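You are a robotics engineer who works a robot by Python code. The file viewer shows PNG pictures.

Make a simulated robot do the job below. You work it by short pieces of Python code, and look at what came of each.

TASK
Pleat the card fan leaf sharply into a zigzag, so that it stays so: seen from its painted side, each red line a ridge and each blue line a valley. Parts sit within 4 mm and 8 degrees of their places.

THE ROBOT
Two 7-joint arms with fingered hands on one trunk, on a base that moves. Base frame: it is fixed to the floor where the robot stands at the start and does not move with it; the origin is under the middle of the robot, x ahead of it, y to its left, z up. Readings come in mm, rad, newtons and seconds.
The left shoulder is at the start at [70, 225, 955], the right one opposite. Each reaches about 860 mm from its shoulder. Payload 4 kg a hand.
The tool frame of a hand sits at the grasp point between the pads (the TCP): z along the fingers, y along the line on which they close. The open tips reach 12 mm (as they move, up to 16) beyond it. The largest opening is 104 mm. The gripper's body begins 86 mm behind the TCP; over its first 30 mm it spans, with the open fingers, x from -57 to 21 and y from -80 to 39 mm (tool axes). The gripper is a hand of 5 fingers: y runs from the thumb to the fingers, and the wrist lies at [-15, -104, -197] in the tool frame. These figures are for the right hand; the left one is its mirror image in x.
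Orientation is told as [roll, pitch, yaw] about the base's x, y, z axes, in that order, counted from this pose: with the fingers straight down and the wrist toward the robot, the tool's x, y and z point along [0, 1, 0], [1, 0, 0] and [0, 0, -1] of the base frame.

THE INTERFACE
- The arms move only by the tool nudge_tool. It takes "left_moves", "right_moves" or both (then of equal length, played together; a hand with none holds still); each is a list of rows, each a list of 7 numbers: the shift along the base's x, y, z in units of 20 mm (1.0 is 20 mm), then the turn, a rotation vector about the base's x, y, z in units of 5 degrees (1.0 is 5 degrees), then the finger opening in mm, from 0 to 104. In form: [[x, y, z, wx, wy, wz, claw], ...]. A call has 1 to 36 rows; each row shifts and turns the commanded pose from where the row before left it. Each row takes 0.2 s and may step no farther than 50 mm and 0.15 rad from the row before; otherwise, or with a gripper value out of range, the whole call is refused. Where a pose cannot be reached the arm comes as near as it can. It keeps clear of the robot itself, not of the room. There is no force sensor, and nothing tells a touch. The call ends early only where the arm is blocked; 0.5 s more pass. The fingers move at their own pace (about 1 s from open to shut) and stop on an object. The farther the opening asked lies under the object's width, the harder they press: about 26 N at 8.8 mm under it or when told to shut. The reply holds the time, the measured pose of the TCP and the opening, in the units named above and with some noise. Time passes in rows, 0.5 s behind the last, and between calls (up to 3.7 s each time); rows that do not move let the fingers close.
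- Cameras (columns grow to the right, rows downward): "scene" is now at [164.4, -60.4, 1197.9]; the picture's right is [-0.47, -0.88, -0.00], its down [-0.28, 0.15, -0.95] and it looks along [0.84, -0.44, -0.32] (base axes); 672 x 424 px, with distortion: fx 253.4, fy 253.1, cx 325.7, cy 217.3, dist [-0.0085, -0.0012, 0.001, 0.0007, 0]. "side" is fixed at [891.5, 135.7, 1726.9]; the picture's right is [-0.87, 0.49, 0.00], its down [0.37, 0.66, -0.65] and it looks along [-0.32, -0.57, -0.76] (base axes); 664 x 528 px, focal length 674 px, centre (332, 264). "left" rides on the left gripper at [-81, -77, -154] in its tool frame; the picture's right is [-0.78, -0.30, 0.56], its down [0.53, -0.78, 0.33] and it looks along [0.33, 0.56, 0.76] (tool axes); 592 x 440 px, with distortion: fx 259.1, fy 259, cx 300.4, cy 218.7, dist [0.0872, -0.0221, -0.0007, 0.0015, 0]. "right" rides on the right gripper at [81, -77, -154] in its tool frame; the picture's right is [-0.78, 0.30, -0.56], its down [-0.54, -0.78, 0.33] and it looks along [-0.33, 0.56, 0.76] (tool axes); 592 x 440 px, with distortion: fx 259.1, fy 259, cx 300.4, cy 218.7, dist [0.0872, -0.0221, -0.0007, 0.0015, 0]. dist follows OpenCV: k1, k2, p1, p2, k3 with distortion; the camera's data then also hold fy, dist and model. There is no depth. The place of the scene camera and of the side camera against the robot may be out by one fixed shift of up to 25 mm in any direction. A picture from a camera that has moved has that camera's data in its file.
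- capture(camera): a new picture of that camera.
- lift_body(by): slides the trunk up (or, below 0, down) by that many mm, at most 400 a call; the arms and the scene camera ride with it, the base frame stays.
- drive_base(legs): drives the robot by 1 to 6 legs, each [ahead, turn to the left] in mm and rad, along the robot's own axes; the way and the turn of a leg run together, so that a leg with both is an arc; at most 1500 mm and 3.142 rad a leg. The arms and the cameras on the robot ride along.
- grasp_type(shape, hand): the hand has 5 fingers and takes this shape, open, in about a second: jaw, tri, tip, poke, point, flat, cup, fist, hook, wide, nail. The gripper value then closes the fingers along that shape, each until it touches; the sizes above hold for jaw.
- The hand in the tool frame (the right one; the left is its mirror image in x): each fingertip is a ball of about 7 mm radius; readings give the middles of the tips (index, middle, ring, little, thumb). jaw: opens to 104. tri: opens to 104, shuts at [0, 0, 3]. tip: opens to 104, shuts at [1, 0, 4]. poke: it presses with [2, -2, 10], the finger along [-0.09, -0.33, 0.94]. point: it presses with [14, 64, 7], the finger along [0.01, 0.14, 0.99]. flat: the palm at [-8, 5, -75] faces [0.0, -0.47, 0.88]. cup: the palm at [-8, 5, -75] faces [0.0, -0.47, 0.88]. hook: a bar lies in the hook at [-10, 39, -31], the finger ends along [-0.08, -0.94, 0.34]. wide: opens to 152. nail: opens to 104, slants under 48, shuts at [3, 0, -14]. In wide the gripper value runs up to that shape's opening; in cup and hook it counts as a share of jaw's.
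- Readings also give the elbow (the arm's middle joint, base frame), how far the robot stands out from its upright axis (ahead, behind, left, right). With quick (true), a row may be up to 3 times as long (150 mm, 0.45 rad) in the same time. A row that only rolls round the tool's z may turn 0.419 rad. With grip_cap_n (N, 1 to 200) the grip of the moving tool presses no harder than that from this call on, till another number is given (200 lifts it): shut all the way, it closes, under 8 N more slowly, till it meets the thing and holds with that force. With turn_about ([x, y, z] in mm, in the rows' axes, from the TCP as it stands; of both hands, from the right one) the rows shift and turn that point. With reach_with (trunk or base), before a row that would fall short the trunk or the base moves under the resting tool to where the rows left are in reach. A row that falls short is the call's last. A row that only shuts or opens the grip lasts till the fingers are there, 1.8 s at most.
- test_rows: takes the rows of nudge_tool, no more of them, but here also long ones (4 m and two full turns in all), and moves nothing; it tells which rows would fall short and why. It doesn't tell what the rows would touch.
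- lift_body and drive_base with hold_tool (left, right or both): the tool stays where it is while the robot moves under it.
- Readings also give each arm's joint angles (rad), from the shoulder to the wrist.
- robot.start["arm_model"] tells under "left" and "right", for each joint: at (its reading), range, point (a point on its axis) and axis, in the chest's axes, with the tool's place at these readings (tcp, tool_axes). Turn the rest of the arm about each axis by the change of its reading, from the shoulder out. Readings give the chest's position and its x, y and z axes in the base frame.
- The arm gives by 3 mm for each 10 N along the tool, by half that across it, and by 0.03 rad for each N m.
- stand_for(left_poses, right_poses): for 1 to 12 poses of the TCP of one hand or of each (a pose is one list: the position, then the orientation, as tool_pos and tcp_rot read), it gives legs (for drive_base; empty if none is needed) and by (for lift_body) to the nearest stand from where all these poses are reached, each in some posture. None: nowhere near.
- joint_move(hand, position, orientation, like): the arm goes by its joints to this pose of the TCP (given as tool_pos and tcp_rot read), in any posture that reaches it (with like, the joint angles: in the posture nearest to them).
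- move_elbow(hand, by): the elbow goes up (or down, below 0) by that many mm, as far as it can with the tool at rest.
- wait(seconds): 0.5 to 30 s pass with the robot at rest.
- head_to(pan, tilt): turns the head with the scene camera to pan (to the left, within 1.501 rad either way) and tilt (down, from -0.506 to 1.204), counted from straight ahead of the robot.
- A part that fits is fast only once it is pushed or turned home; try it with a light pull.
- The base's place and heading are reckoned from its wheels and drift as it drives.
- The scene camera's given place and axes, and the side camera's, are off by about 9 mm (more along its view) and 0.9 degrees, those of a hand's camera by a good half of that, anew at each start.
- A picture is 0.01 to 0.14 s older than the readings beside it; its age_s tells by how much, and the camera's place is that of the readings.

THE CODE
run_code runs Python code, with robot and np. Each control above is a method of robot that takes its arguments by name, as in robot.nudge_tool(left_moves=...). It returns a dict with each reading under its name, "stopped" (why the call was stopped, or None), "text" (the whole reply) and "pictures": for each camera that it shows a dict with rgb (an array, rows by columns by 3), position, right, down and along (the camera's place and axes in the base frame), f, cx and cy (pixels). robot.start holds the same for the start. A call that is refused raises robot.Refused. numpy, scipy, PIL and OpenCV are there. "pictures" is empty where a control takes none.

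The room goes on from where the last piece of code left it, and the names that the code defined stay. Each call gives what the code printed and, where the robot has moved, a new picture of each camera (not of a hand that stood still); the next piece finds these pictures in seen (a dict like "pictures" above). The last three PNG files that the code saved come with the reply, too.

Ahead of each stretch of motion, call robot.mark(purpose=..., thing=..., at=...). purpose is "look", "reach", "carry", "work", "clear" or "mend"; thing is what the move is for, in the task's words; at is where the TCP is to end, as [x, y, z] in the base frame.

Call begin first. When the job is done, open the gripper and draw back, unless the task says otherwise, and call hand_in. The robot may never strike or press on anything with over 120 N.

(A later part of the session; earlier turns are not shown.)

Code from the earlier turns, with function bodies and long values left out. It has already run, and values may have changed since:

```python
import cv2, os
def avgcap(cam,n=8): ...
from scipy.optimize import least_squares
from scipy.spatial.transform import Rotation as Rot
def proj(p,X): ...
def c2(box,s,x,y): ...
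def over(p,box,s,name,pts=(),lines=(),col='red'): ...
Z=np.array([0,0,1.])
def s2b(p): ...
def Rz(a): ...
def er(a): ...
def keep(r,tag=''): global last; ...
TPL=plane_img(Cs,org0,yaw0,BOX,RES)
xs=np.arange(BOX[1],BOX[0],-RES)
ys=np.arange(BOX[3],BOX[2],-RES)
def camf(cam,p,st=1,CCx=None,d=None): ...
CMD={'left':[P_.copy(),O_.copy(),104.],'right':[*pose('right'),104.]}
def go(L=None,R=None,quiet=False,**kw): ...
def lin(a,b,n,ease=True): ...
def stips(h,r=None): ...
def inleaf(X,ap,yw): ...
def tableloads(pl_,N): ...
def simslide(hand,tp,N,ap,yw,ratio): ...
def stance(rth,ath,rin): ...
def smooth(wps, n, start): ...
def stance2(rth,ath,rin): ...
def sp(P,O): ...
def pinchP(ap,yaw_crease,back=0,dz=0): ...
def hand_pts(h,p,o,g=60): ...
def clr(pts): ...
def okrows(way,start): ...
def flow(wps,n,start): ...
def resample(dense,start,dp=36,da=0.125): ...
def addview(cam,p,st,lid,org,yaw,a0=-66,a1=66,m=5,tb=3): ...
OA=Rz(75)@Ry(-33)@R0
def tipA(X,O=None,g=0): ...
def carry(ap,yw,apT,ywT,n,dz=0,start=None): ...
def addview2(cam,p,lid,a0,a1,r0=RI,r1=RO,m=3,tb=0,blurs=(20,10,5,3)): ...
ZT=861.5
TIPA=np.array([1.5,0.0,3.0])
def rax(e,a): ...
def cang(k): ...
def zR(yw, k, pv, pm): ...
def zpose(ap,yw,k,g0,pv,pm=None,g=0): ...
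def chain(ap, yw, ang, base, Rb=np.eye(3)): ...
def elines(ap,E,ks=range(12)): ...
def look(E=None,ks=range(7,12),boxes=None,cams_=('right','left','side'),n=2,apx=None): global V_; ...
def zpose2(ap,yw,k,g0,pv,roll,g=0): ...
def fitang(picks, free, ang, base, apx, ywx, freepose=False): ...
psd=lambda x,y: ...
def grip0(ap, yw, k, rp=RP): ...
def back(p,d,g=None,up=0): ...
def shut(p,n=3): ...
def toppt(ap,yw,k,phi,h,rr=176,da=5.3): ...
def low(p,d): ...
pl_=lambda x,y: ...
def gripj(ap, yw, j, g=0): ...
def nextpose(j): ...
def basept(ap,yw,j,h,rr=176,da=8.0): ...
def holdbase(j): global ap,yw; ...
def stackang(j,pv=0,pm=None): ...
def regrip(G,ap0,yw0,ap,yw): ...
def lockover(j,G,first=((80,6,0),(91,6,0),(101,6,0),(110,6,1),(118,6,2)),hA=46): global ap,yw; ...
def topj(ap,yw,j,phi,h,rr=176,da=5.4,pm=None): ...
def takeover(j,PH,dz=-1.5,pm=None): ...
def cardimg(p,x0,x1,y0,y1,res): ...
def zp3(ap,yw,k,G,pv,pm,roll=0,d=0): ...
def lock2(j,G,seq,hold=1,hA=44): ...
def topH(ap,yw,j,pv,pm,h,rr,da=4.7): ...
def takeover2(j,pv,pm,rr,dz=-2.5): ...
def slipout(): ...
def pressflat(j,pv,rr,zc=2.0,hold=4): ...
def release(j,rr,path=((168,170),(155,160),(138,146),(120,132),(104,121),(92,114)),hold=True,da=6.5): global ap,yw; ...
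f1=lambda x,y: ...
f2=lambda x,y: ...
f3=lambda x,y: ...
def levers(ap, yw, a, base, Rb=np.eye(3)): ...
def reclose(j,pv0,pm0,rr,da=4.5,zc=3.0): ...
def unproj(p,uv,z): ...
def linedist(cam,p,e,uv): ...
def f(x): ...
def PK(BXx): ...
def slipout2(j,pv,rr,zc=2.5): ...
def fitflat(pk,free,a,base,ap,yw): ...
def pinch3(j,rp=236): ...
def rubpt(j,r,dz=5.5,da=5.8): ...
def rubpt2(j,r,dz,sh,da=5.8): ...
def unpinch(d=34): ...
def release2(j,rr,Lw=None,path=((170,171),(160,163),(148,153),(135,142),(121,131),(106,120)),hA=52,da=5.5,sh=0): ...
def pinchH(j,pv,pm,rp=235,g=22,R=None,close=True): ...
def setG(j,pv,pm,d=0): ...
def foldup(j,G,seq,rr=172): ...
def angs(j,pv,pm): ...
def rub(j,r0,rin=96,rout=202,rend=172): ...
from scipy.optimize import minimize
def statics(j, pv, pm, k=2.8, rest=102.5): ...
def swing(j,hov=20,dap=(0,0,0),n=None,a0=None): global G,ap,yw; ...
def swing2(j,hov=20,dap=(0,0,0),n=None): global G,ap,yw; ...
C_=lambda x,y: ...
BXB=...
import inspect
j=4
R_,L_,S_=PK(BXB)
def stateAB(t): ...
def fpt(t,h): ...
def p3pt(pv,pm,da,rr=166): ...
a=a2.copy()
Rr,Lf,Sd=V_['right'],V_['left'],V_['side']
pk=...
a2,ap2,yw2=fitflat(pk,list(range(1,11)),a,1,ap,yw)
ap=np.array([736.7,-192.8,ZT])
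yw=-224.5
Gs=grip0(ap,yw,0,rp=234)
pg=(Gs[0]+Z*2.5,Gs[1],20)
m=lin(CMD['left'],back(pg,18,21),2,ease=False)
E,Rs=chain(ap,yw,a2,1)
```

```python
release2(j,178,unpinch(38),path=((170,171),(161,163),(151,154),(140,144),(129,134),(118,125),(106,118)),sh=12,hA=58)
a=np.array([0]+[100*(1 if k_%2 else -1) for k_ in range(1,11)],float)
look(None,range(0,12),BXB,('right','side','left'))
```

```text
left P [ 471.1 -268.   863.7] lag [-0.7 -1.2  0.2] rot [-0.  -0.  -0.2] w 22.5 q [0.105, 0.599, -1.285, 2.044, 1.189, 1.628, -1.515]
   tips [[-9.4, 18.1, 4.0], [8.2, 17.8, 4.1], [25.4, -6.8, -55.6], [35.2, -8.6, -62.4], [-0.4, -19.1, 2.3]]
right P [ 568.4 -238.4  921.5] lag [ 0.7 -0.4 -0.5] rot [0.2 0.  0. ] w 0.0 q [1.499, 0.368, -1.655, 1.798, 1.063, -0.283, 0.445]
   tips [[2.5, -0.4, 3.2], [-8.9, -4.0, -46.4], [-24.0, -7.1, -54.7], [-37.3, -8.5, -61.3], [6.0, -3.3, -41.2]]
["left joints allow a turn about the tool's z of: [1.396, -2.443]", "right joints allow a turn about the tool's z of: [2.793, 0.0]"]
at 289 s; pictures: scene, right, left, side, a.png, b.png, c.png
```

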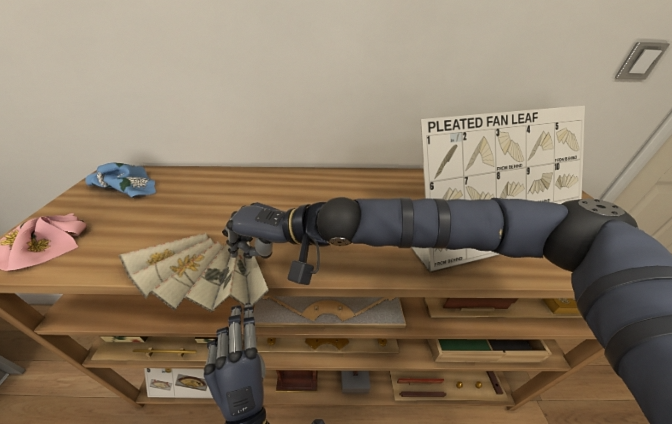

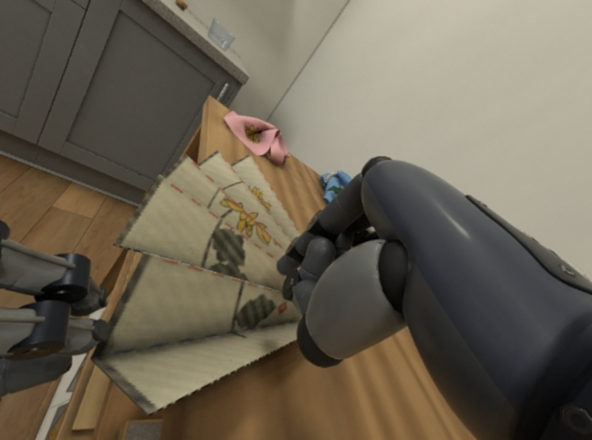

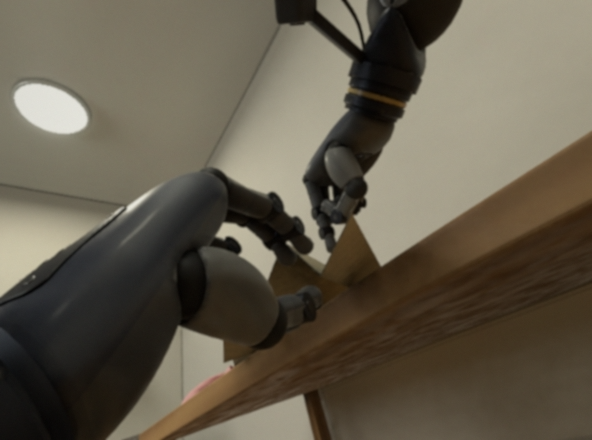

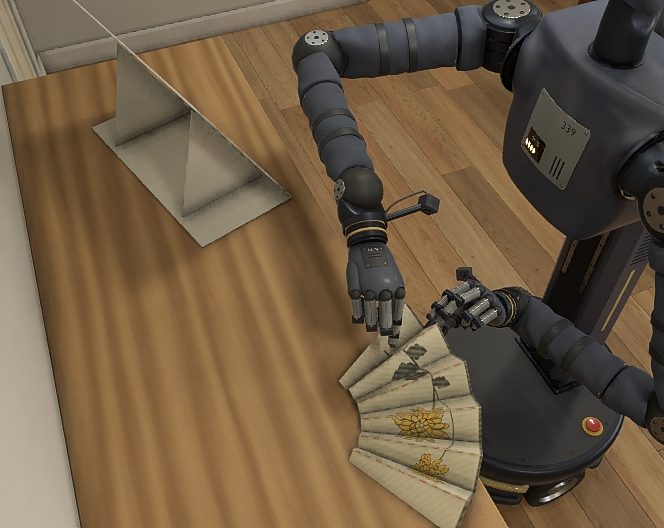

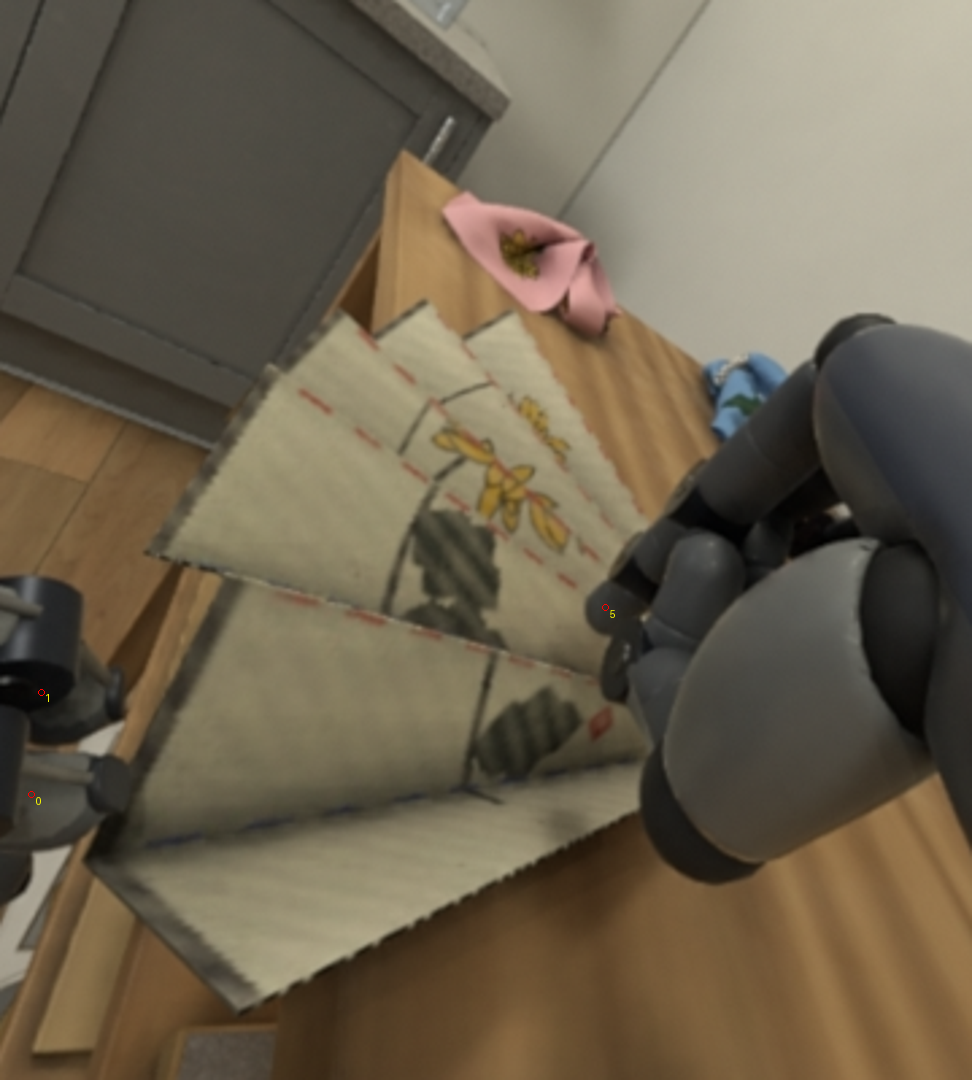

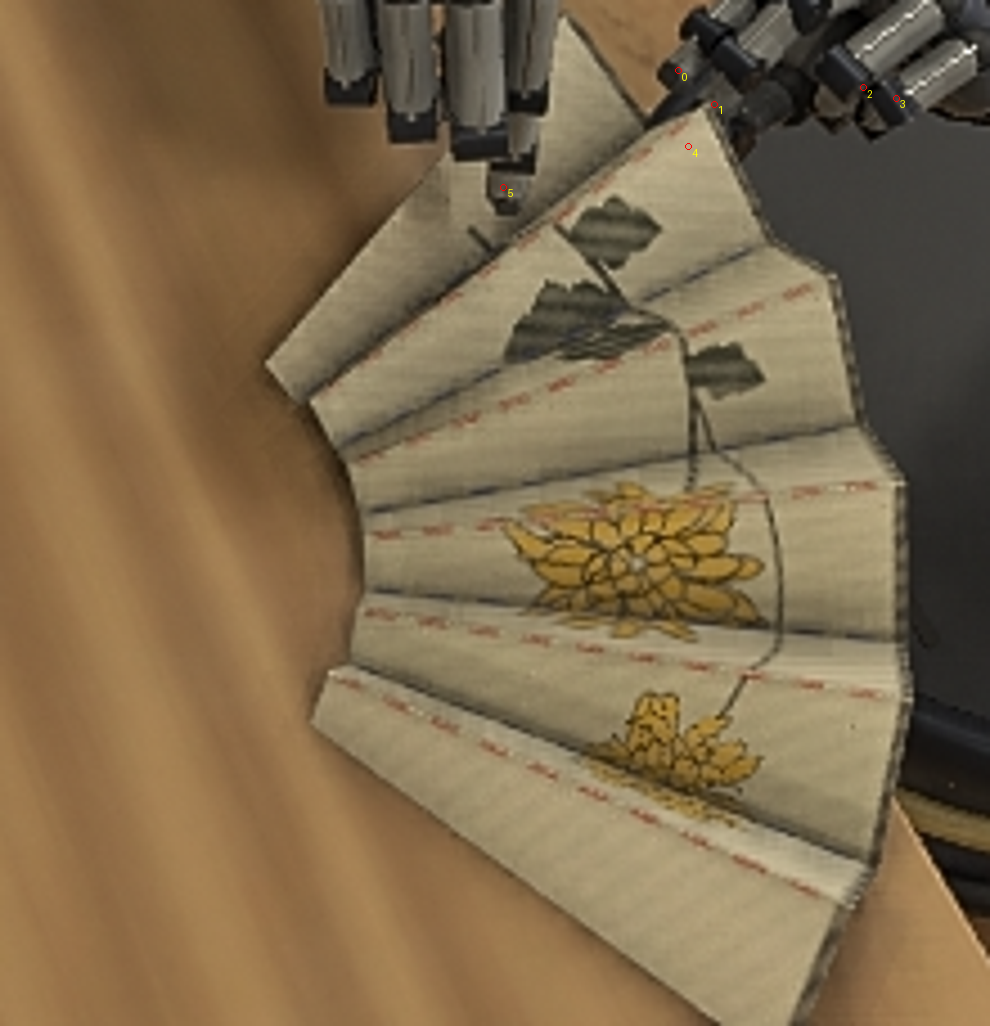

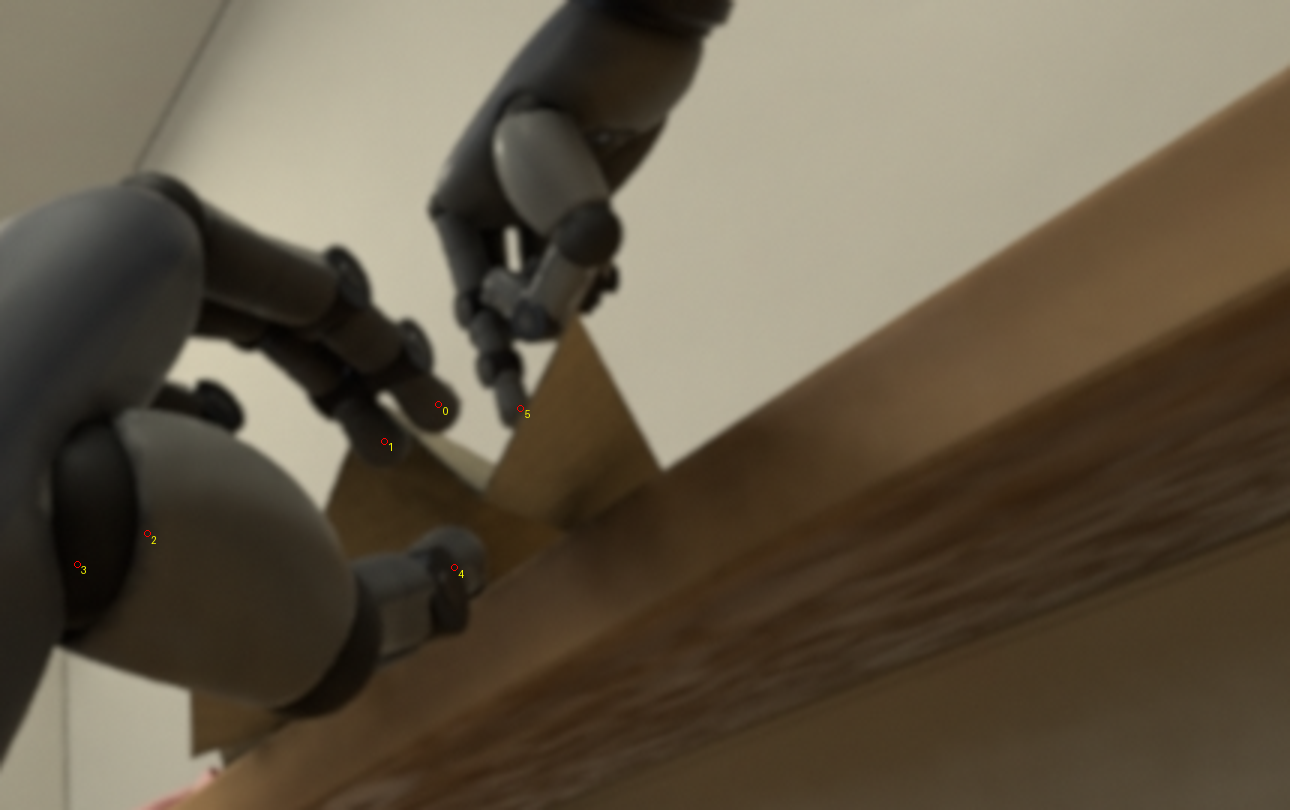

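```python
Rr,Lf,Sd=V_['right'],V_['left'],V_['side']
pk=[(Rr,k_,250,R_(*p_)) for k_,p_ in [(0,(243,1014)),(1,(87,862)),(2,(221,572)),(3,(145,552)),(4,(268,365)),(6,(340,309)),(8,(426,300)),(10,(514,311))]]+[(Lf,0,250,L_(579,316))]
pk+=[(Sd,k_,r_,S_(*p_)) for k_,r_,p_ in [(0,85,(265,364)),(0,250,(566,13)),(2,85,(309,402)),(2,250,(709,102)),(3,85,(337,448)),(3,250,(770,238)),(4,85,(348,464)),(4,250,(834,273)),(5,85,(360,512)),(5,250,(866,424)),(6,85,(364,537)),(6,250,(906,484)),(7,85,(362,590)),(7,250,(908,638)),(8,85,(357,611)),(8,250,(913,697)),(9,85,(350,663)),(9,250,(877,866)),(10,85,(329,674)),(10,250,(851,910)),(11,85,(309,720))]]
def fitall(pk,a,p0,R0_,loss='soft_l1',pr=True):
    def un(x):
        a_=np.r_[0,x[:10]];return a_,x[10:13],Rot.from_rotvec(np.radians(x[13:16])).as_matrix()@R0_
    def f(x):
        a_,p_,R1=un(x);E,_=chain(p_,0,a_,1,R1)
        return np.concatenate([np.ravel(proj(c_,s2b(p_+r_*E[k_])))-np.array(uv) for c_,k_,r_,uv in pk])
    s=least_squares(f,np.r_[a[1:],p0,0,0,0],loss=loss,f_scale=0.7)
    a_,p_,R1=un(s.x);sd=np.sqrt(np.diag(np.linalg.inv(s.jac.T@s.jac)))*0.5
    if pr: print('ang',a_[1:].round(1),'\n sd',sd[:10].round(1),'apex',p_.round(1),'rms',np.sqrt((s.fun**2).mean()).round(2))
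    return a_,p_,R1,s
R10=rax(er(yw+54),50)@Rz(yw)
aF,pF,RF,s=fitall(pk,a,ap,R10);print(s.fun.round(1))
E,Rs=chain(pF,0,aF,1,RF);print(np.c_[(pF+250*E).round(1),(pF+85*E).round(1)])
look(E,range(0,12),dict(BXB,scene=((100,210,300,320),6)),('right','side','scene'),apx=pF)
```

```text
ang [ 102.4 -104.2   88.9  -93.9   92.1  -93.2   99.3  -92.5   97.8 -108.6] 
 sd [0.5 0.6 0.9 1.1 1.3 2.  1.8 2.4 2.  4.9] apex [ 727.9 -194.2  864.7] rms 1.29
[-0.4 -0.4 -0.4 -0.4 -0.   0.2 -0.9 -0.4 -1.5 -2.3 -0.3 -4.3 -1.5 -3.4
 -1.4 -3.2  3.8 -1.5 -1.6 -0.1 -1.6 -0.7 -1.1 -0.1 -1.7  0.2 -1.9  0.4
 -0.6  0.6 -1.3  0.1 -0.8 -0.2 -1.1  1.1 -0.7  0.1 -1.1  0.2 -0.7 -0.4
 -0.3  0.3 -1.5  1.  -0.8 -0.6 -0.4  0.  -1.4  0.2 -0.1  0.3 -0.6  0.
  0.4  0.5  0.5  0.5]
[[ 507.2 -308.2  892.7  652.9 -233.   874.2]
 [ 490.4 -272.1  858.9  647.2 -220.7  862.7]
 [ 487.  -247.5  904.9  646.  -212.3  878.4]
 [ 478.5 -210.2  869.2  643.1 -199.7  866.3]
 [ 482.2 -173.5  906.2  644.4 -187.1  878.8]
 [ 484.  -139.5  866.5  645.  -175.6  865.3]
 [ 498.  -103.2  901.3  649.7 -163.3  877.2]
 [ 509.3  -73.   860.2  653.6 -153.   863.2]
 [ 530.6  -44.4  898.3  660.8 -143.3  876.2]
 [ 552.8  -15.8  860.6  668.4 -133.5  863.3]
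 [ 579.3    3.5  901.3  677.4 -127.   877.2]
 [ 600.9   21.   857.   684.7 -121.   862.1]]
at 289 s; pictures: a.png, b.png, c.png
```

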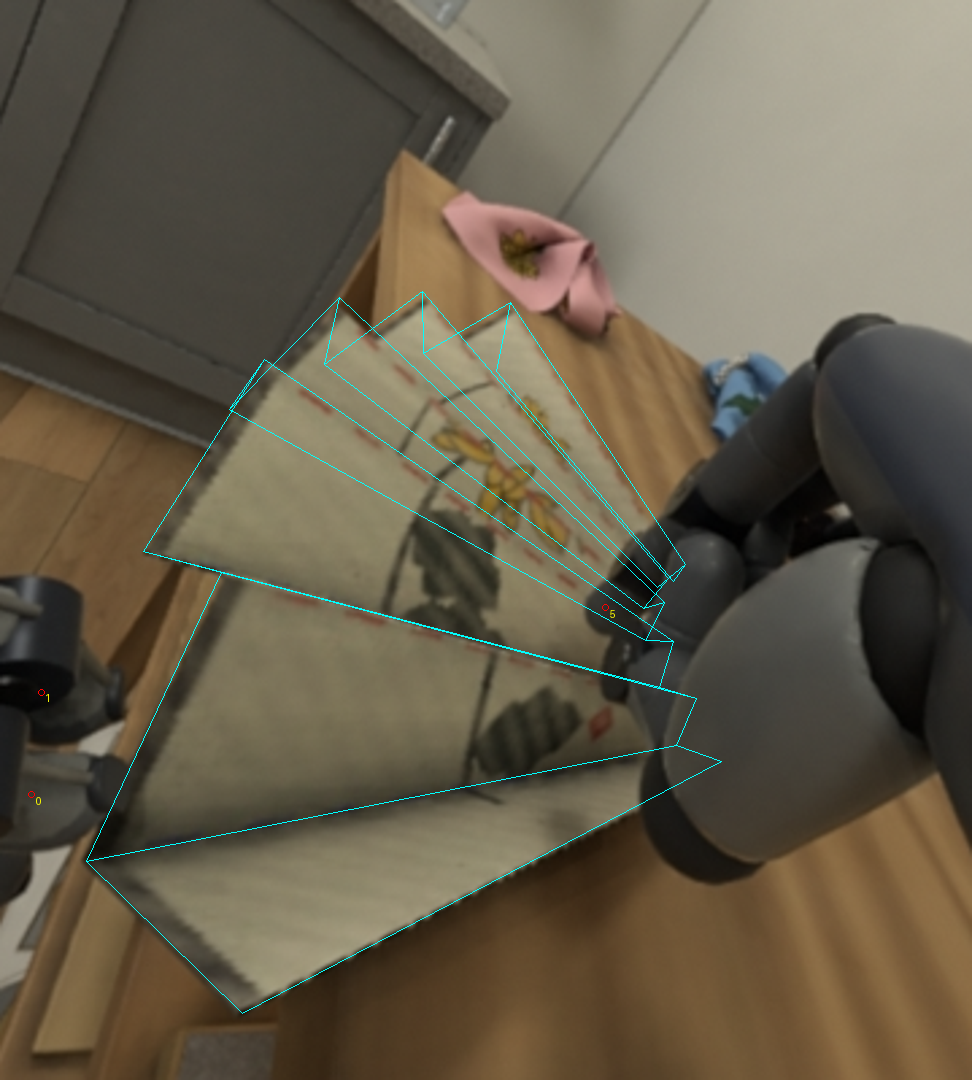

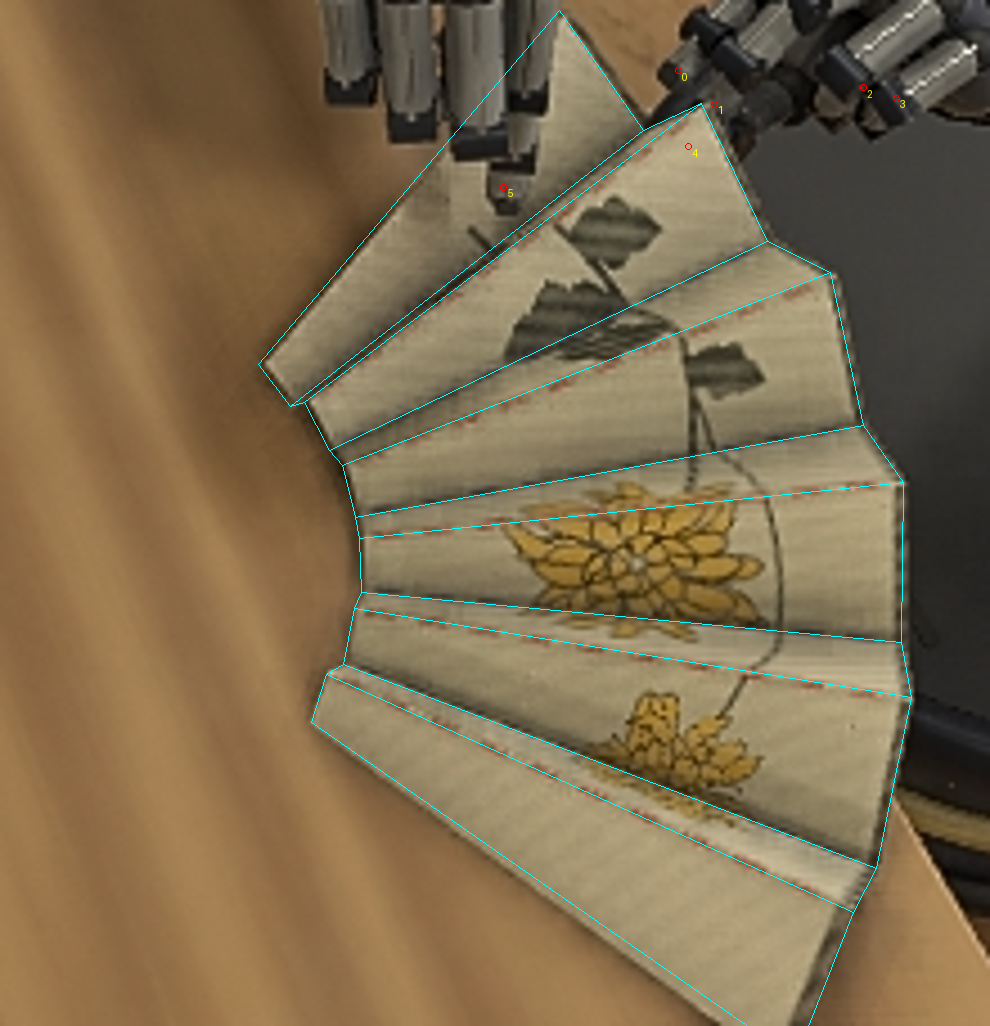

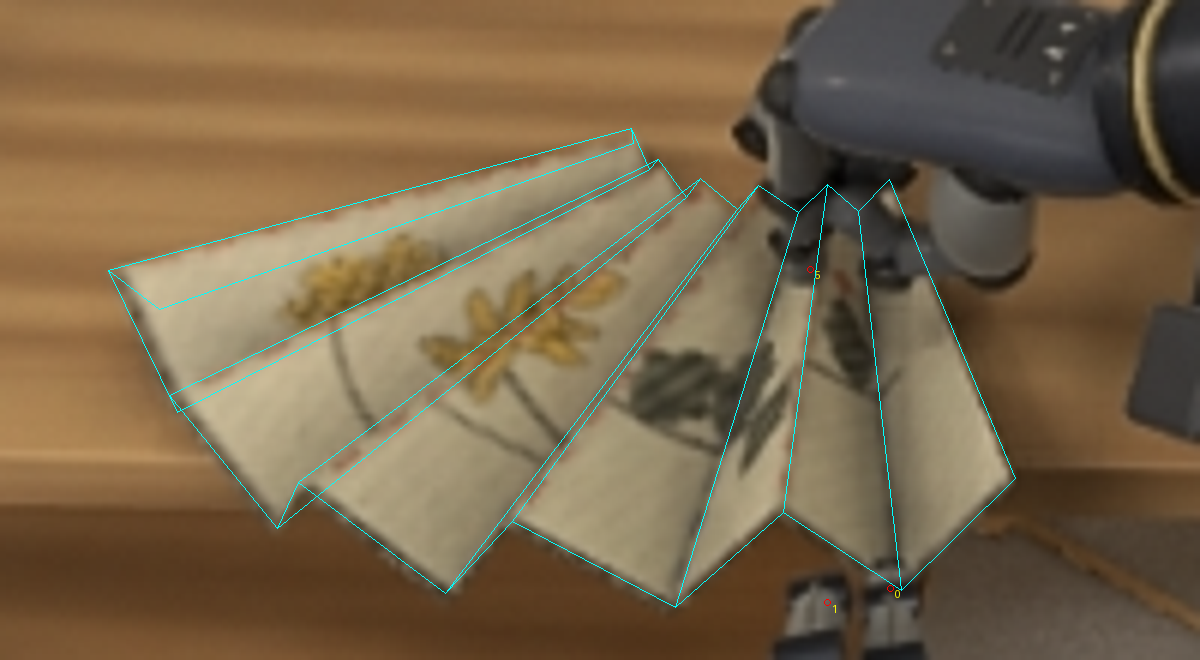

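```python
import time
V_={c_:camf(c_,avgcap(c_,8)) for c_ in ['right','left','side','scene']}
BXC={'side':((330,295,490,528),5.5),'scene':((110,222,280,320),8),'right':((70,140,320,425),4)}
for c_,nm in zip(('side','scene','right'),'abc'): over(V_[c_],*BXC[c_],nm+'.png',np.zeros((0,3)),())
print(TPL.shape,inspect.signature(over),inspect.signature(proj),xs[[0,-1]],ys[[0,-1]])
```

```text
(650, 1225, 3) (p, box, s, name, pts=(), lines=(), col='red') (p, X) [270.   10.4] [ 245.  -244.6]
at 289 s; pictures: a.png, b.png, c.png
```

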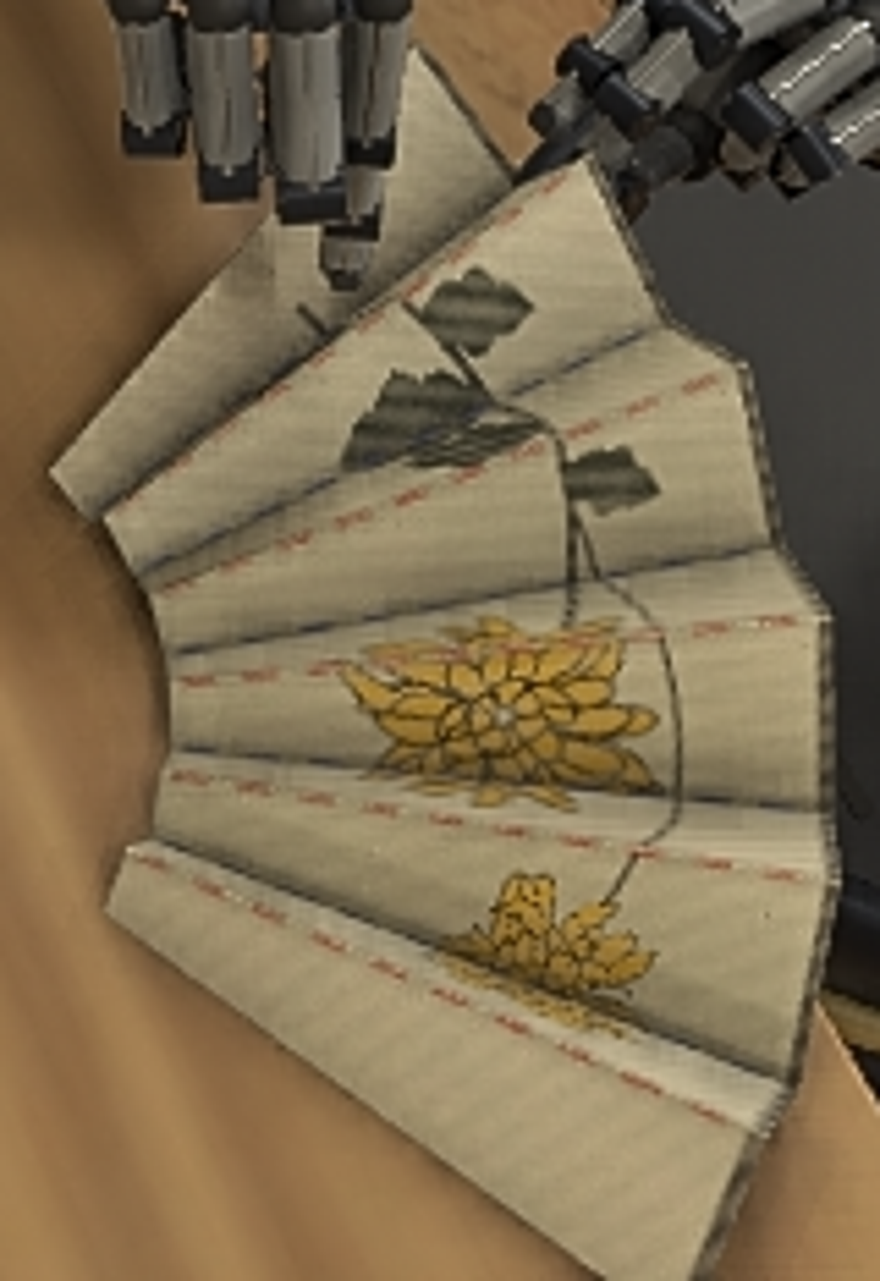

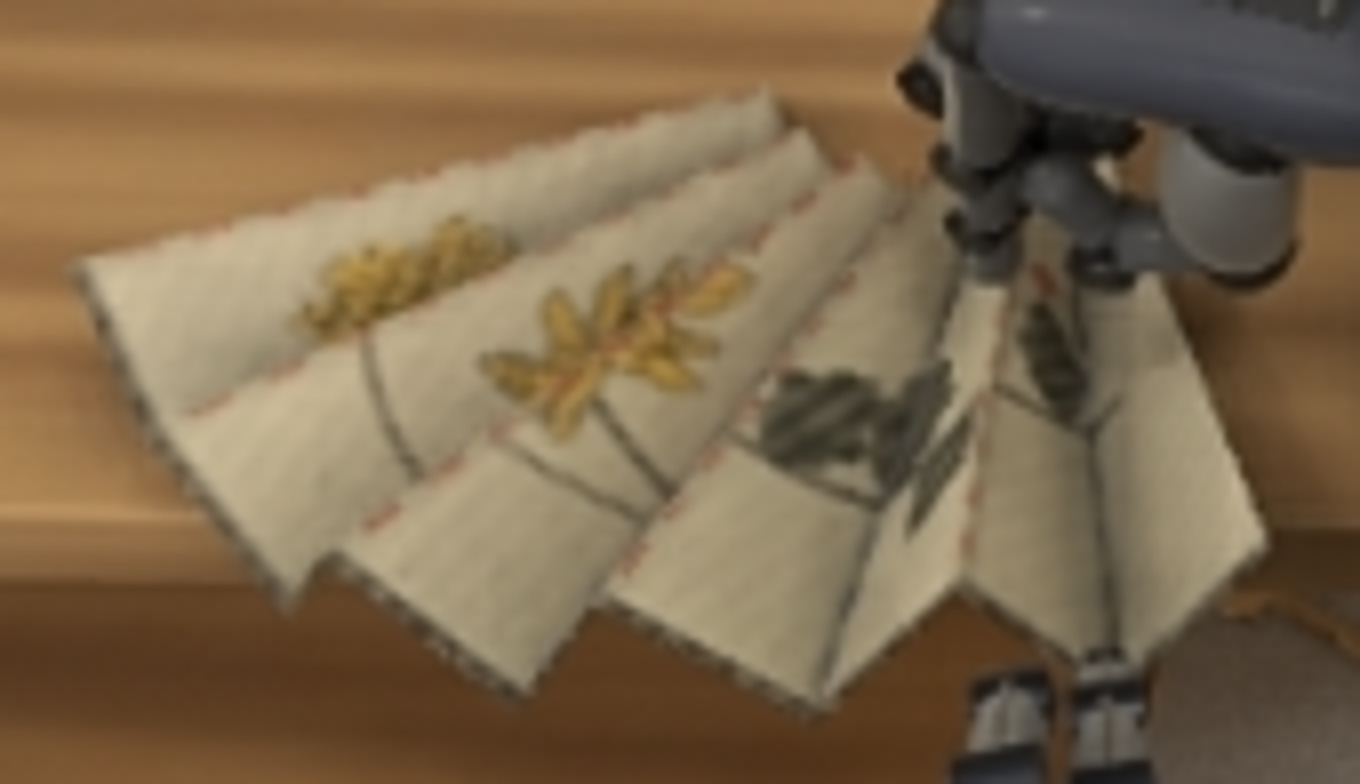

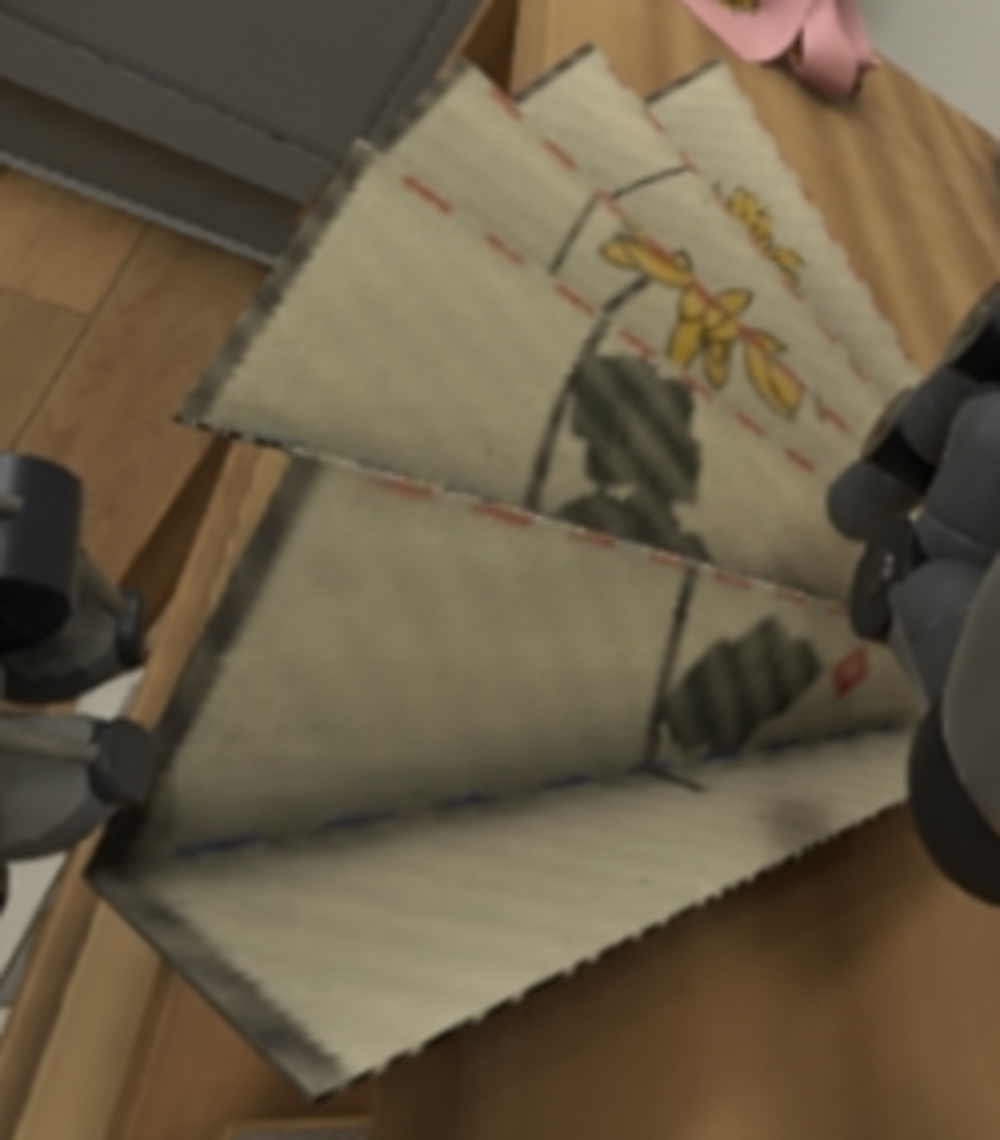

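```python
def mk(BX,D):
    pk=[];ln=[]
    for c_,lst in D.items():
        for k_,r_,p_ in lst:
            (pk if r_ else ln).append((c_,k_,r_,c2(*BX[c_],*p_)))
    return pk,ln
def fit3(VV,pk,ln,a,p0,R0_,wo=0.3,touch=(),pr=True):
    cs=sorted({q[0] for q in pk+ln})
    def un(x):
        a_=np.r_[0,x[:10]];return a_,x[10:13],Rot.from_rotvec(np.radians(x[13:16])).as_matrix()@R0_,{c_:x[16+2*i:18+2*i] for i,c_ in enumerate(cs)}
    def f(x):
        a_,p_,R1,of=un(x);E,_=chain(p_,0,a_,1,R1);o=[]
        for c_,k_,r_,uv in pk: o+=list(np.ravel(proj(VV[c_],s2b(p_+r_*E[k_])))+of[c_]-np.array(uv))
        for c_,k_,r_,uv in ln:
            Q=proj(VV[c_],s2b(p_+np.linspace(60,270,15)[:,None]*E[k_]))+of[c_];i=min(np.argmin(np.linalg.norm(Q-uv,axis=1)),13);d=Q[i+1]-Q[i];e=np.array(uv)-Q[i]
            o.append((d[0]*e[1]-d[1]*e[0])/np.linalg.norm(d))
        for k_,r_ in touch: o.append(0.3*(p_[2]+r_*E[k_,2]-ZT))
        return np.r_[o,x[16:]*wo]
    s=least_squares(f,np.r_[a[1:],p0,0,0,0,np.zeros(2*len(cs))],loss='soft_l1',f_scale=0.7)
    a_,p_,R1,of=un(s.x);sd=np.sqrt(np.diag(np.linalg.inv(s.jac.T@s.jac)))*0.5
    if pr: print('ang',a_[1:].round(1),'\n sd',sd[:10].round(1),'apex',p_.round(1),'rms',np.sqrt((s.fun**2).mean()).round(2),{c_:v_.round(1) for c_,v_ in of.items()})
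    return a_,p_,R1,s
D1={'side':[(0,85,(50,472)),(0,250,(419,44)),(2,85,(103,519)),(2,250,(592,153)),(3,85,(138,577)),(3,250,(668,320)),(4,85,(150,596)),(4,250,(745,362)),(5,85,(168,655)),(5,250,(783,545)),(6,85,(171,684)),(6,250,(832,618)),(7,85,(168,748)),(7,250,(835,812)),(8,85,(163,773)),(8,250,(841,880)),(9,85,(153,838)),(9,250,(797,1085)),(10,85,(127,851)),(10,250,(766,1138)),(11,85,(103,910)),(11,0,(604,1278)),(11,0,(350,1091))],
'scene':[(0,250,(1268,547)),(2,250,(962,587)),(3,250,(818,716)),(4,250,(597,600)),(5,250,(520,706)),(6,250,(325,556)),(7,250,(283,612)),(8,250,(155,428)),(10,250,(72,266)),(10,85,(767,90)),(8,85,(803,130)),(6,85,(863,157)),(1,0,(1108,590)),(1,0,(1095,450)),(3,0,(850,600))],
'right':[(0,250,(315,1104)),(1,250,(84,876)),(2,250,(287,450)),(3,250,(176,419)),(4,250,(358,140)),(6,250,(463,57)),(8,250,(591,44)),(10,250,(720,59)),(4,0,(575,296)),(4,0,(801,459)),(6,0,(705,290)),(6,0,(838,418)),(2,0,(735,578)),(1,0,(360,820)),(1,0,(650,765)),(0,0,(900,808)),(10,0,(910,355))]}
pk,ln=mk(BXC,D1)
aF,pF,RF,s=fit3(V_,pk,ln,aF,pF,RF);print(s.fun.round(1))
E,Rs=chain(pF,0,aF,1,RF);print(np.c_[(pF+250*E).round(1),(pF+85*E).round(1)])
```

```text
ang [ 101.7 -104.    88.5  -95.9   94.9  -90.8   97.5  -93.2   99.1  -99.3] 
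 sd [0.7 0.7 0.8 0.7 1.  0.9 1.1 1.1 1.  1.6] apex [ 728.  -195.4  859.1] rms 0.43 {'right': array([0.2, 1.3]), 'scene': array([-0.1,  0.5]), 'side': array([ 1.6, -1.2])}
[-0.3 -0.1 -0.1 -1.4  0.2 -0.1 -0.1 -0.2 -0.7  0.1  0.9 -0.  -0.   0.1
  0.4  0.  -0.4  0.6  0.4 -0.1 -0.3  0.  -0.1 -0.6  0.7  0.5 -0.4  0.4
 -0.2 -0.4 -0.1 -0.1 -0.5  0.1  0.4  0.4  0.2 -0.3  0.1 -0.1  0.3  0.6
  0.4  0.2 -0.5  0.3 -0.5  0.2  0.2  0.2 -0.1 -0.3  0.2 -0.2  0.9 -0.2
 -0.6  0.4  0.2 -0.1  0.2 -0.4  0.1 -0.1 -0.3 -0.1 -0.3 -0.  -0.2 -0.3
  1.6  0.1 -0.5 -0.   0.1  0.2 -0.2  0.2 -0.  -0.3 -0.   0.1  0.1 -0.2
 -0.3 -0.3  0.4 -0.2 -0.3 -0.2 -0.2 -0.4  0.9  1.6 -0.8  0.3  0.1  0.4
 -0.   0.2  0.5 -0.4]
[[ 507.  -307.7  891.8  652.9 -233.6  870.2]
 [ 489.8 -271.2  858.5  647.  -221.2  858.9]
 [ 487.5 -246.3  904.4  646.2 -212.7  874.5]
 [ 478.6 -209.1  868.8  643.2 -200.1  862.4]
 [ 483.4 -171.9  905.2  644.9 -187.4  874.8]
 [ 484.3 -139.8  864.   645.2 -176.5  860.8]
 [ 498.9 -103.7  898.8  650.1 -164.2  872.6]
 [ 510.7  -71.9  859.   654.1 -153.4  859.1]
 [ 532.7  -44.1  897.3  661.6 -144.   872.1]
 [ 554.4  -15.5  859.3  669.  -134.2  859.2]
 [ 581.2    2.7  900.3  678.1 -128.1  873.1]
 [ 608.7   24.3  861.5  687.4 -120.7  859.9]]
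at 289 s; pictures: none, as the robot has not moved
```

```python
V0_=V_
keep(robot.wait(seconds=30))
V_={c_:camf(c_,avgcap(c_,8)) for c_ in ['right','left','side','scene']}
def shiftat(A,B,uv,h=9):
    x,y=int(round(uv[0])),int(round(uv[1]));g=lambda I:cv2.GaussianBlur(cv2.cvtColor(I.astype(np.uint8),cv2.COLOR_RGB2GRAY),(0,0),0.8)
    p1,st,_=cv2.calcOpticalFlowPyrLK(g(A),g(B),np.float32([[uv]]),None,winSize=(2*h+1,2*h+1),maxLevel=1);return p1[0,0]-np.float32(uv)
for c_,k_,r_,uv in pk:
    if c_ in('right',) or (c_=='side' and r_==250): print(c_,k_,r_,shiftat(V0_[c_]['rgb'],V_[c_]['rgb'],uv).round(2))
print('ref',shiftat(V0_['right']['rgb'],V_['right']['rgb'],(252,133)).round(2))
```

```text
side 0 250 [0.07 0.07]
side 2 250 [-0.02 -0.01]
side 3 250 [-0.01 -0.  ]
side 4 250 [-0.01 -0.  ]
side 5 250 [0. 0.]
side 6 250 [-0. -0.]
side 7 250 [ 0. -0.]
side 8 250 [-0.   -0.01]
side 9 250 [0. 0.]
side 10 250 [0. 0.]
right 0 250 [0.21 0.06]
right 1 250 [0.11 0.14]
right 2 250 [0.07 0.04]
right 3 250 [0.12 0.01]
right 4 250 [ 0.17 -0.05]
right 6 250 [0.11 0.04]
right 8 250 [ 0.16 -0.  ]
right 10 250 [0.04 0.06]
ref [0.08 0.03]
at 319 s; pictures: scene, side
```

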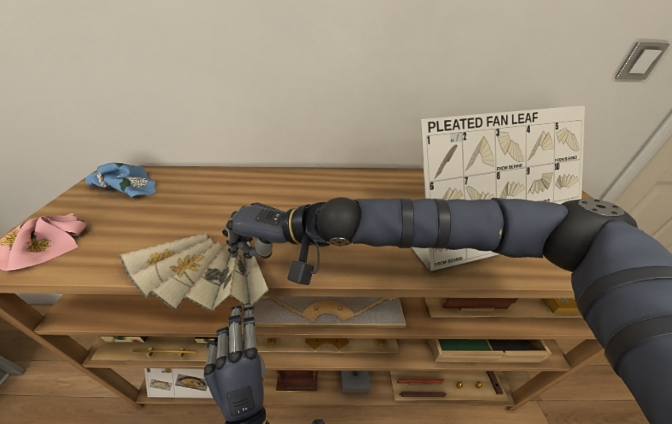

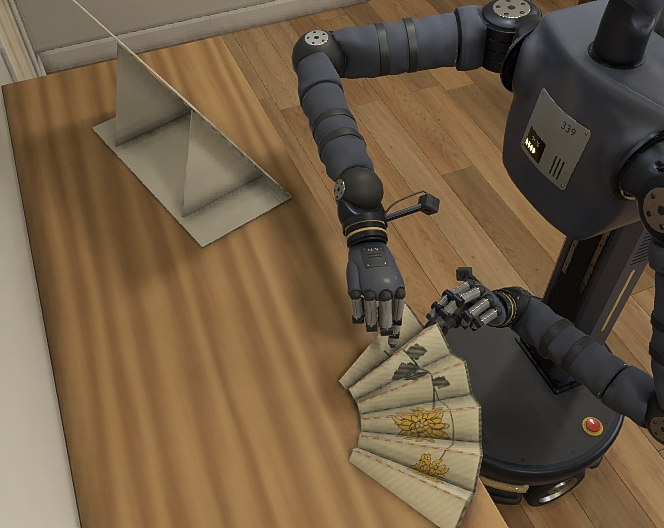

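```python
SG=np.array([1 if k_%2 else -1 for k_ in range(1,11)],float)
EL=np.array([er(cang(k_)) for k_ in range(12)])
def rodr(a,t):
    K=np.array([[0,-a[2],a[1]],[a[2],0,-a[0]],[-a[1],a[0],0]]);return np.eye(3)+np.sin(t)*K+(1-np.cos(t))*K@K
KK=np.array([[[0,-a_[2],a_[1]],[a_[2],0,-a_[0]],[-a_[1],a_[0],0]] for a_ in EL[1:11]]);KK2=KK@KK
def fchain(R1,q):
    t=-SG*q;H=np.eye(3)+np.sin(t)[:,None,None]*KK+(1-np.cos(t))[:,None,None]*KK2
    Rs=np.empty((11,3,3));Rs[0]=R1
    for i in range(10): Rs[i+1]=Rs[i]@H[i]
    E=np.empty((12,3));E[0]=R1@EL[0];E[1:]=np.einsum('ijk,ik->ij',Rs,EL[1:]);return E,Rs
def cross(a,b): return np.stack([a[...,1]*b[...,2]-a[...,2]*b[...,1],a[...,2]*b[...,0]-a[...,0]*b[...,2],a[...,0]*b[...,1]-a[...,1]*b[...,0]],-1)
PAN=np.r_[0,np.arange(11)];RR=np.array([85.,250.])
class Sim:
    def __init__(s,p,R1,q,law='B',muf=1.,mus=.5,rest=None):
        s.p=np.array(p,float);s.R=R1.copy();s.q=np.radians(q);s.law=law;s.muf=muf;s.mus=mus
        s.k=38*57.3/(3.3 if law=='A' else 1.2);s.f=s.k*np.radians(11) if law=='A' else 0
        s.r=np.radians(np.full(10,91.5)) if law=='A' else (s.q.copy() if rest is None else np.radians(rest))
        s.lam=np.zeros((12,2));s.X=[];s.lf=np.zeros(6);s.Ks=30.;s.Kf=60.
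    def step(s,X,it=3):
        # X: list of (panel index 0.., side +1 painted, centre)
        E0,Rs0=fchain(s.R,s.q);P0=s.p+RR[None,:,None]*E0[:,None];p0,R0_,q0=s.p,s.R,s.q
        fg=[]
        for i,(pn,sd,x) in enumerate(X):
            xo=s.X[i][2] if i<len(s.X) else x;n0=sd*Rs0[pn][:,2];c=xo-n0*np.dot(n0,xo-p0);fg.append((pn,sd,x,n0,Rs0[pn].T@(c-p0),c+(x-xo)))
        info={}
        def en(x):
            p=p0+x[:3];w=x[3:6]/200;t=np.linalg.norm(w);W=np.array([[0,-w[2],w[1]],[w[2],0,-w[0]],[-w[1],w[0],0]])
            R=(rodr(w/t,t) if t>1e-12 else np.eye(3))@R0_;q=q0+x[6:]/60;E,Rs=fchain(R,q)
            D=RR[None,:,None]*E[:,None];Pp=p+D;pen=np.maximum(ZT-Pp[...,2],0);u=(Pp-P0)[...,:2];un=np.sqrt((u**2).sum(-1)+.02**2)
            U=.5*s.Ks*(pen**2).sum()+(s.mus*s.lam*un).sum()
            Gp=np.concatenate([(s.mus*s.lam/un)[...,None]*u,-s.Ks*pen[...,None]],-1)
            F=np.zeros((11,3));M=np.zeros((11,3));np.add.at(F,PAN,Gp.sum(1));np.add.at(M,PAN,cross(D,Gp).sum(1))
            cm=181*(E[:-1]+E[1:])/2;U+=(cm[:,2]+p[2]-ZT).sum();F[:,2]+=1;M[:,0]+=cm[:,1];M[:,1]-=cm[:,0]
            lf=np.zeros(6);ff=[]
            for i,(pn,sd,xc,n0,m,cb) in enumerate(fg):
                n=sd*Rs[pn][:,2];g=max(7-np.dot(n,xc-p),0);U+=.5*s.Kf*g*g;G_=s.Kf*g*n;F[pn]+=G_;M[pn]+=cross(xc-p,G_);lf[i]=s.Kf*g
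                d=Rs[pn]@m;v=p+d-cb;v=v-n0*np.dot(n0,v);vn=np.sqrt(v@v+.02**2);U+=s.muf*s.lf[i]*vn;G2=s.muf*s.lf[i]*v/vn;F[pn]+=G2;M[pn]+=cross(d,G2);ff.append(-(G_+G2))
            ov=np.maximum(q-3.0,0);dq=q-q0;dn=np.sqrt(dq**2+2e-4**2)
            U+=.5*s.k*((q-s.r)**2).sum()+.5*100*s.k*(ov**2).sum()+s.f*dn.sum()
            Mc=np.cumsum(M[::-1],0)[::-1];gq=s.k*(q-s.r)+100*s.k*ov+s.f*dq/dn-SG*(E[1:11]*Mc[1:]).sum(1)
            J=np.eye(3)+W/2+W@W/6
            U+=.5*0.002*(x@x)
            info.update(p=p,R=R,q=q,lam=s.Ks*pen,lf=lf,ff=ff,E=E,Rs=Rs)
            return U,np.r_[F.sum(0),J.T@Mc[0]/200,gq/60]+0.002*x
        x=getattr(s,'dx',np.zeros(16))*0.8
        for _ in range(it):
            x=minimize(en,x,jac=True,method='BFGS',options={'maxiter':300,'gtol':2e-3}).x;en(x)
            s.lam=.4*s.lam+.6*info['lam'];s.lf=.4*s.lf+.6*info['lf']
        s.dx=x;s.p,s.R,s.q=info['p'],info['R'],info['q'];s.X=X;s.E=info['E'];s.Rs=info['Rs'];s.ff=info['ff']
        if s.law=='B': s.r=np.clip(s.r,.75*s.q-np.radians(25.7),.5*s.q+np.radians(51.3))
        s.ct=[]
        for pn,sd,xc in X:
            m=s.Rs[pn].T@(xc-s.p);s.ct.append((np.hypot(m[0],m[1]),(cang(pn)-np.degrees(np.arctan2(m[1],m[0])))/12))
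def nomin(th):
    t=np.radians(th);return np.degrees(np.arctan(np.tan(np.radians(12))*np.cos(t))),np.degrees(np.arcsin(np.sin(np.radians(12))*np.sin(t)))
def ballpos(apx,azb,sgn,th,r,s_,gap=7):
    # end panel with its lower edge on the shelf at azimuth azb, rising toward azimuth sgn
    b=er(azb);t=er(azb+90*sgn);up=t*np.cos(np.radians(th))+Z*np.sin(np.radians(th));n=-t*np.sin(np.radians(th))+Z*np.cos(np.radians(th))
    a_=np.radians(12*s_);return apx+r*(np.cos(a_)*b+np.sin(a_)*up)+gap*n
def gpath(apx,az1,th,r,s_,dz=0,gap=7):
    pt,_=nomin(th);return ballpos(apx,az1,-1,th,r,s_,gap)-Z*dz,ballpos(apx,az1-10*pt,1,th,r,s_,gap)-Z*dz
def rungather(law,muf,mus,sf,dzf,r=200,err=np.zeros(6),move=0.5,n=38,verbose=False,back_=False):
    S=Sim(pF+[100,0,2],RF,np.abs(aF[1:]),law,muf,mus,rest=[102,104,86,99,91,94,97,94,99,99])
    for _ in range(4): S.step([])
    az1=np.degrees(np.arctan2(S.E[1,1],S.E[1,0]))%360;azL=np.degrees(np.arctan2(S.E[11,1],S.E[11,0]))%360
    th0=np.degrees(np.arccos(np.tan(np.radians((az1-azL)/10))/np.tan(np.radians(12))));apx=np.r_[S.p[:2],ZT];out=[]
    ths=list(np.linspace(th0-3,87,n));ths=ths+(ths[::-1][1:]+[th0-6,th0-9] if back_ else [])
    for i,th in enumerate(ths):
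        a1=az1-move*(az1-azL-10*nomin(th)[0]);xr_,xl_=gpath(apx,a1,th,r,sf(th),dzf(th))
        S.step([(1,1,xr_+err[:3]),(10,1,xl_+err[3:])],it=2)
        hv=(S.p[2]+250*S.E[1::2,2]-ZT);out.append((th,S.q.copy(),hv,S.ct,S.ff))
        if verbose and (i%3==0 or i==n-1 or i==len(ths)-1): print(round(th),np.degrees(S.q).round(0).astype(int),hv.round(0).astype(int),np.round(S.ct,2).ravel(),np.round(S.ff[0]).astype(int),np.round(S.ff[1]).astype(int),round(S.p[2]-ZT))
        if max(abs(c_[1]-.5) for c_ in S.ct)>.5 and S.lf.max()>.5: return 'SLIP at %d'%th,out,S
    return 'ok',out,S
t0=time.time();res=rungather('B',1.0,.5,lambda t:.55+.1*(t-48)/38,lambda t:2.,verbose=True);print(res[0],time.time()-t0)
```

```text
46 [102 102  89  96  95  92  98  94  98  99] [0 9 5 0 0 0] [199.79   0.43 199.66   0.6 ] [0 0 0] [0 0 0] 0
49 [102 105  93 100  99  96 102  98 102 104] [0 9 5 0 0 0] [199.31   0.46 199.35   0.52] [ 2 11  0] [ -8 -11  -3] 0
53 [102 111  96 107 103 100 109 104 109 112] [ 0 11  7  0  0  0] [198.99   0.48 199.06   0.5 ] [ 7 23 -1] [-12 -24  -2] 0
56 [102 117 100 116 108 106 117 108 115 119] [ 0 14 10  0  0  0] [198.69   0.5  198.76   0.49] [12 34 -3] [-16 -35  -4] 0
59 [110 101  88 117  82 120  88 113 101 106] [ 1 58 89 83 48 -1] [198.37   0.62 198.11   0.38] [ 6 19 -1] [-13 -22 -23] 0
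63 [112  96  87 116  78 123  77 116  96 105] [  3  67 104 102  62   4] [198.04   0.63 197.77   0.34] [ 4 18 -4] [ -6 -14   7] 0
66 [113  93  85 116  73 125  69 117  92 104] [  8  76 116 114  71   9] [197.13   0.6  197.5    0.3 ] [ 3 17 -5] [ -5 -13   7] 0
69 [109  99  79 119  68 123  67 114  90 103] [ 23  89 127 122  75  12] [194.59   0.39 197.32   0.29] [ 2 13 -1] [ -4 -10   6] 0
73 [106 103  75 121  64 123  66 113  89 102] [ 34  96 133 126  78  14] [192.68   0.2  197.14   0.28] [ 3 11  2] [-4 -9  5] 0
76 [105 105  73 123  60 124  64 112  88 102] [ 40 100 137 129  80  16] [1.9147e+02 2.0000e-02 1.9697e+02 2.7000e-01] [ 3 10  3] [-4 -8  4] 0
SLIP at 77 1.905182123184204
at 319 s; pictures: none, as the robot has not moved
```

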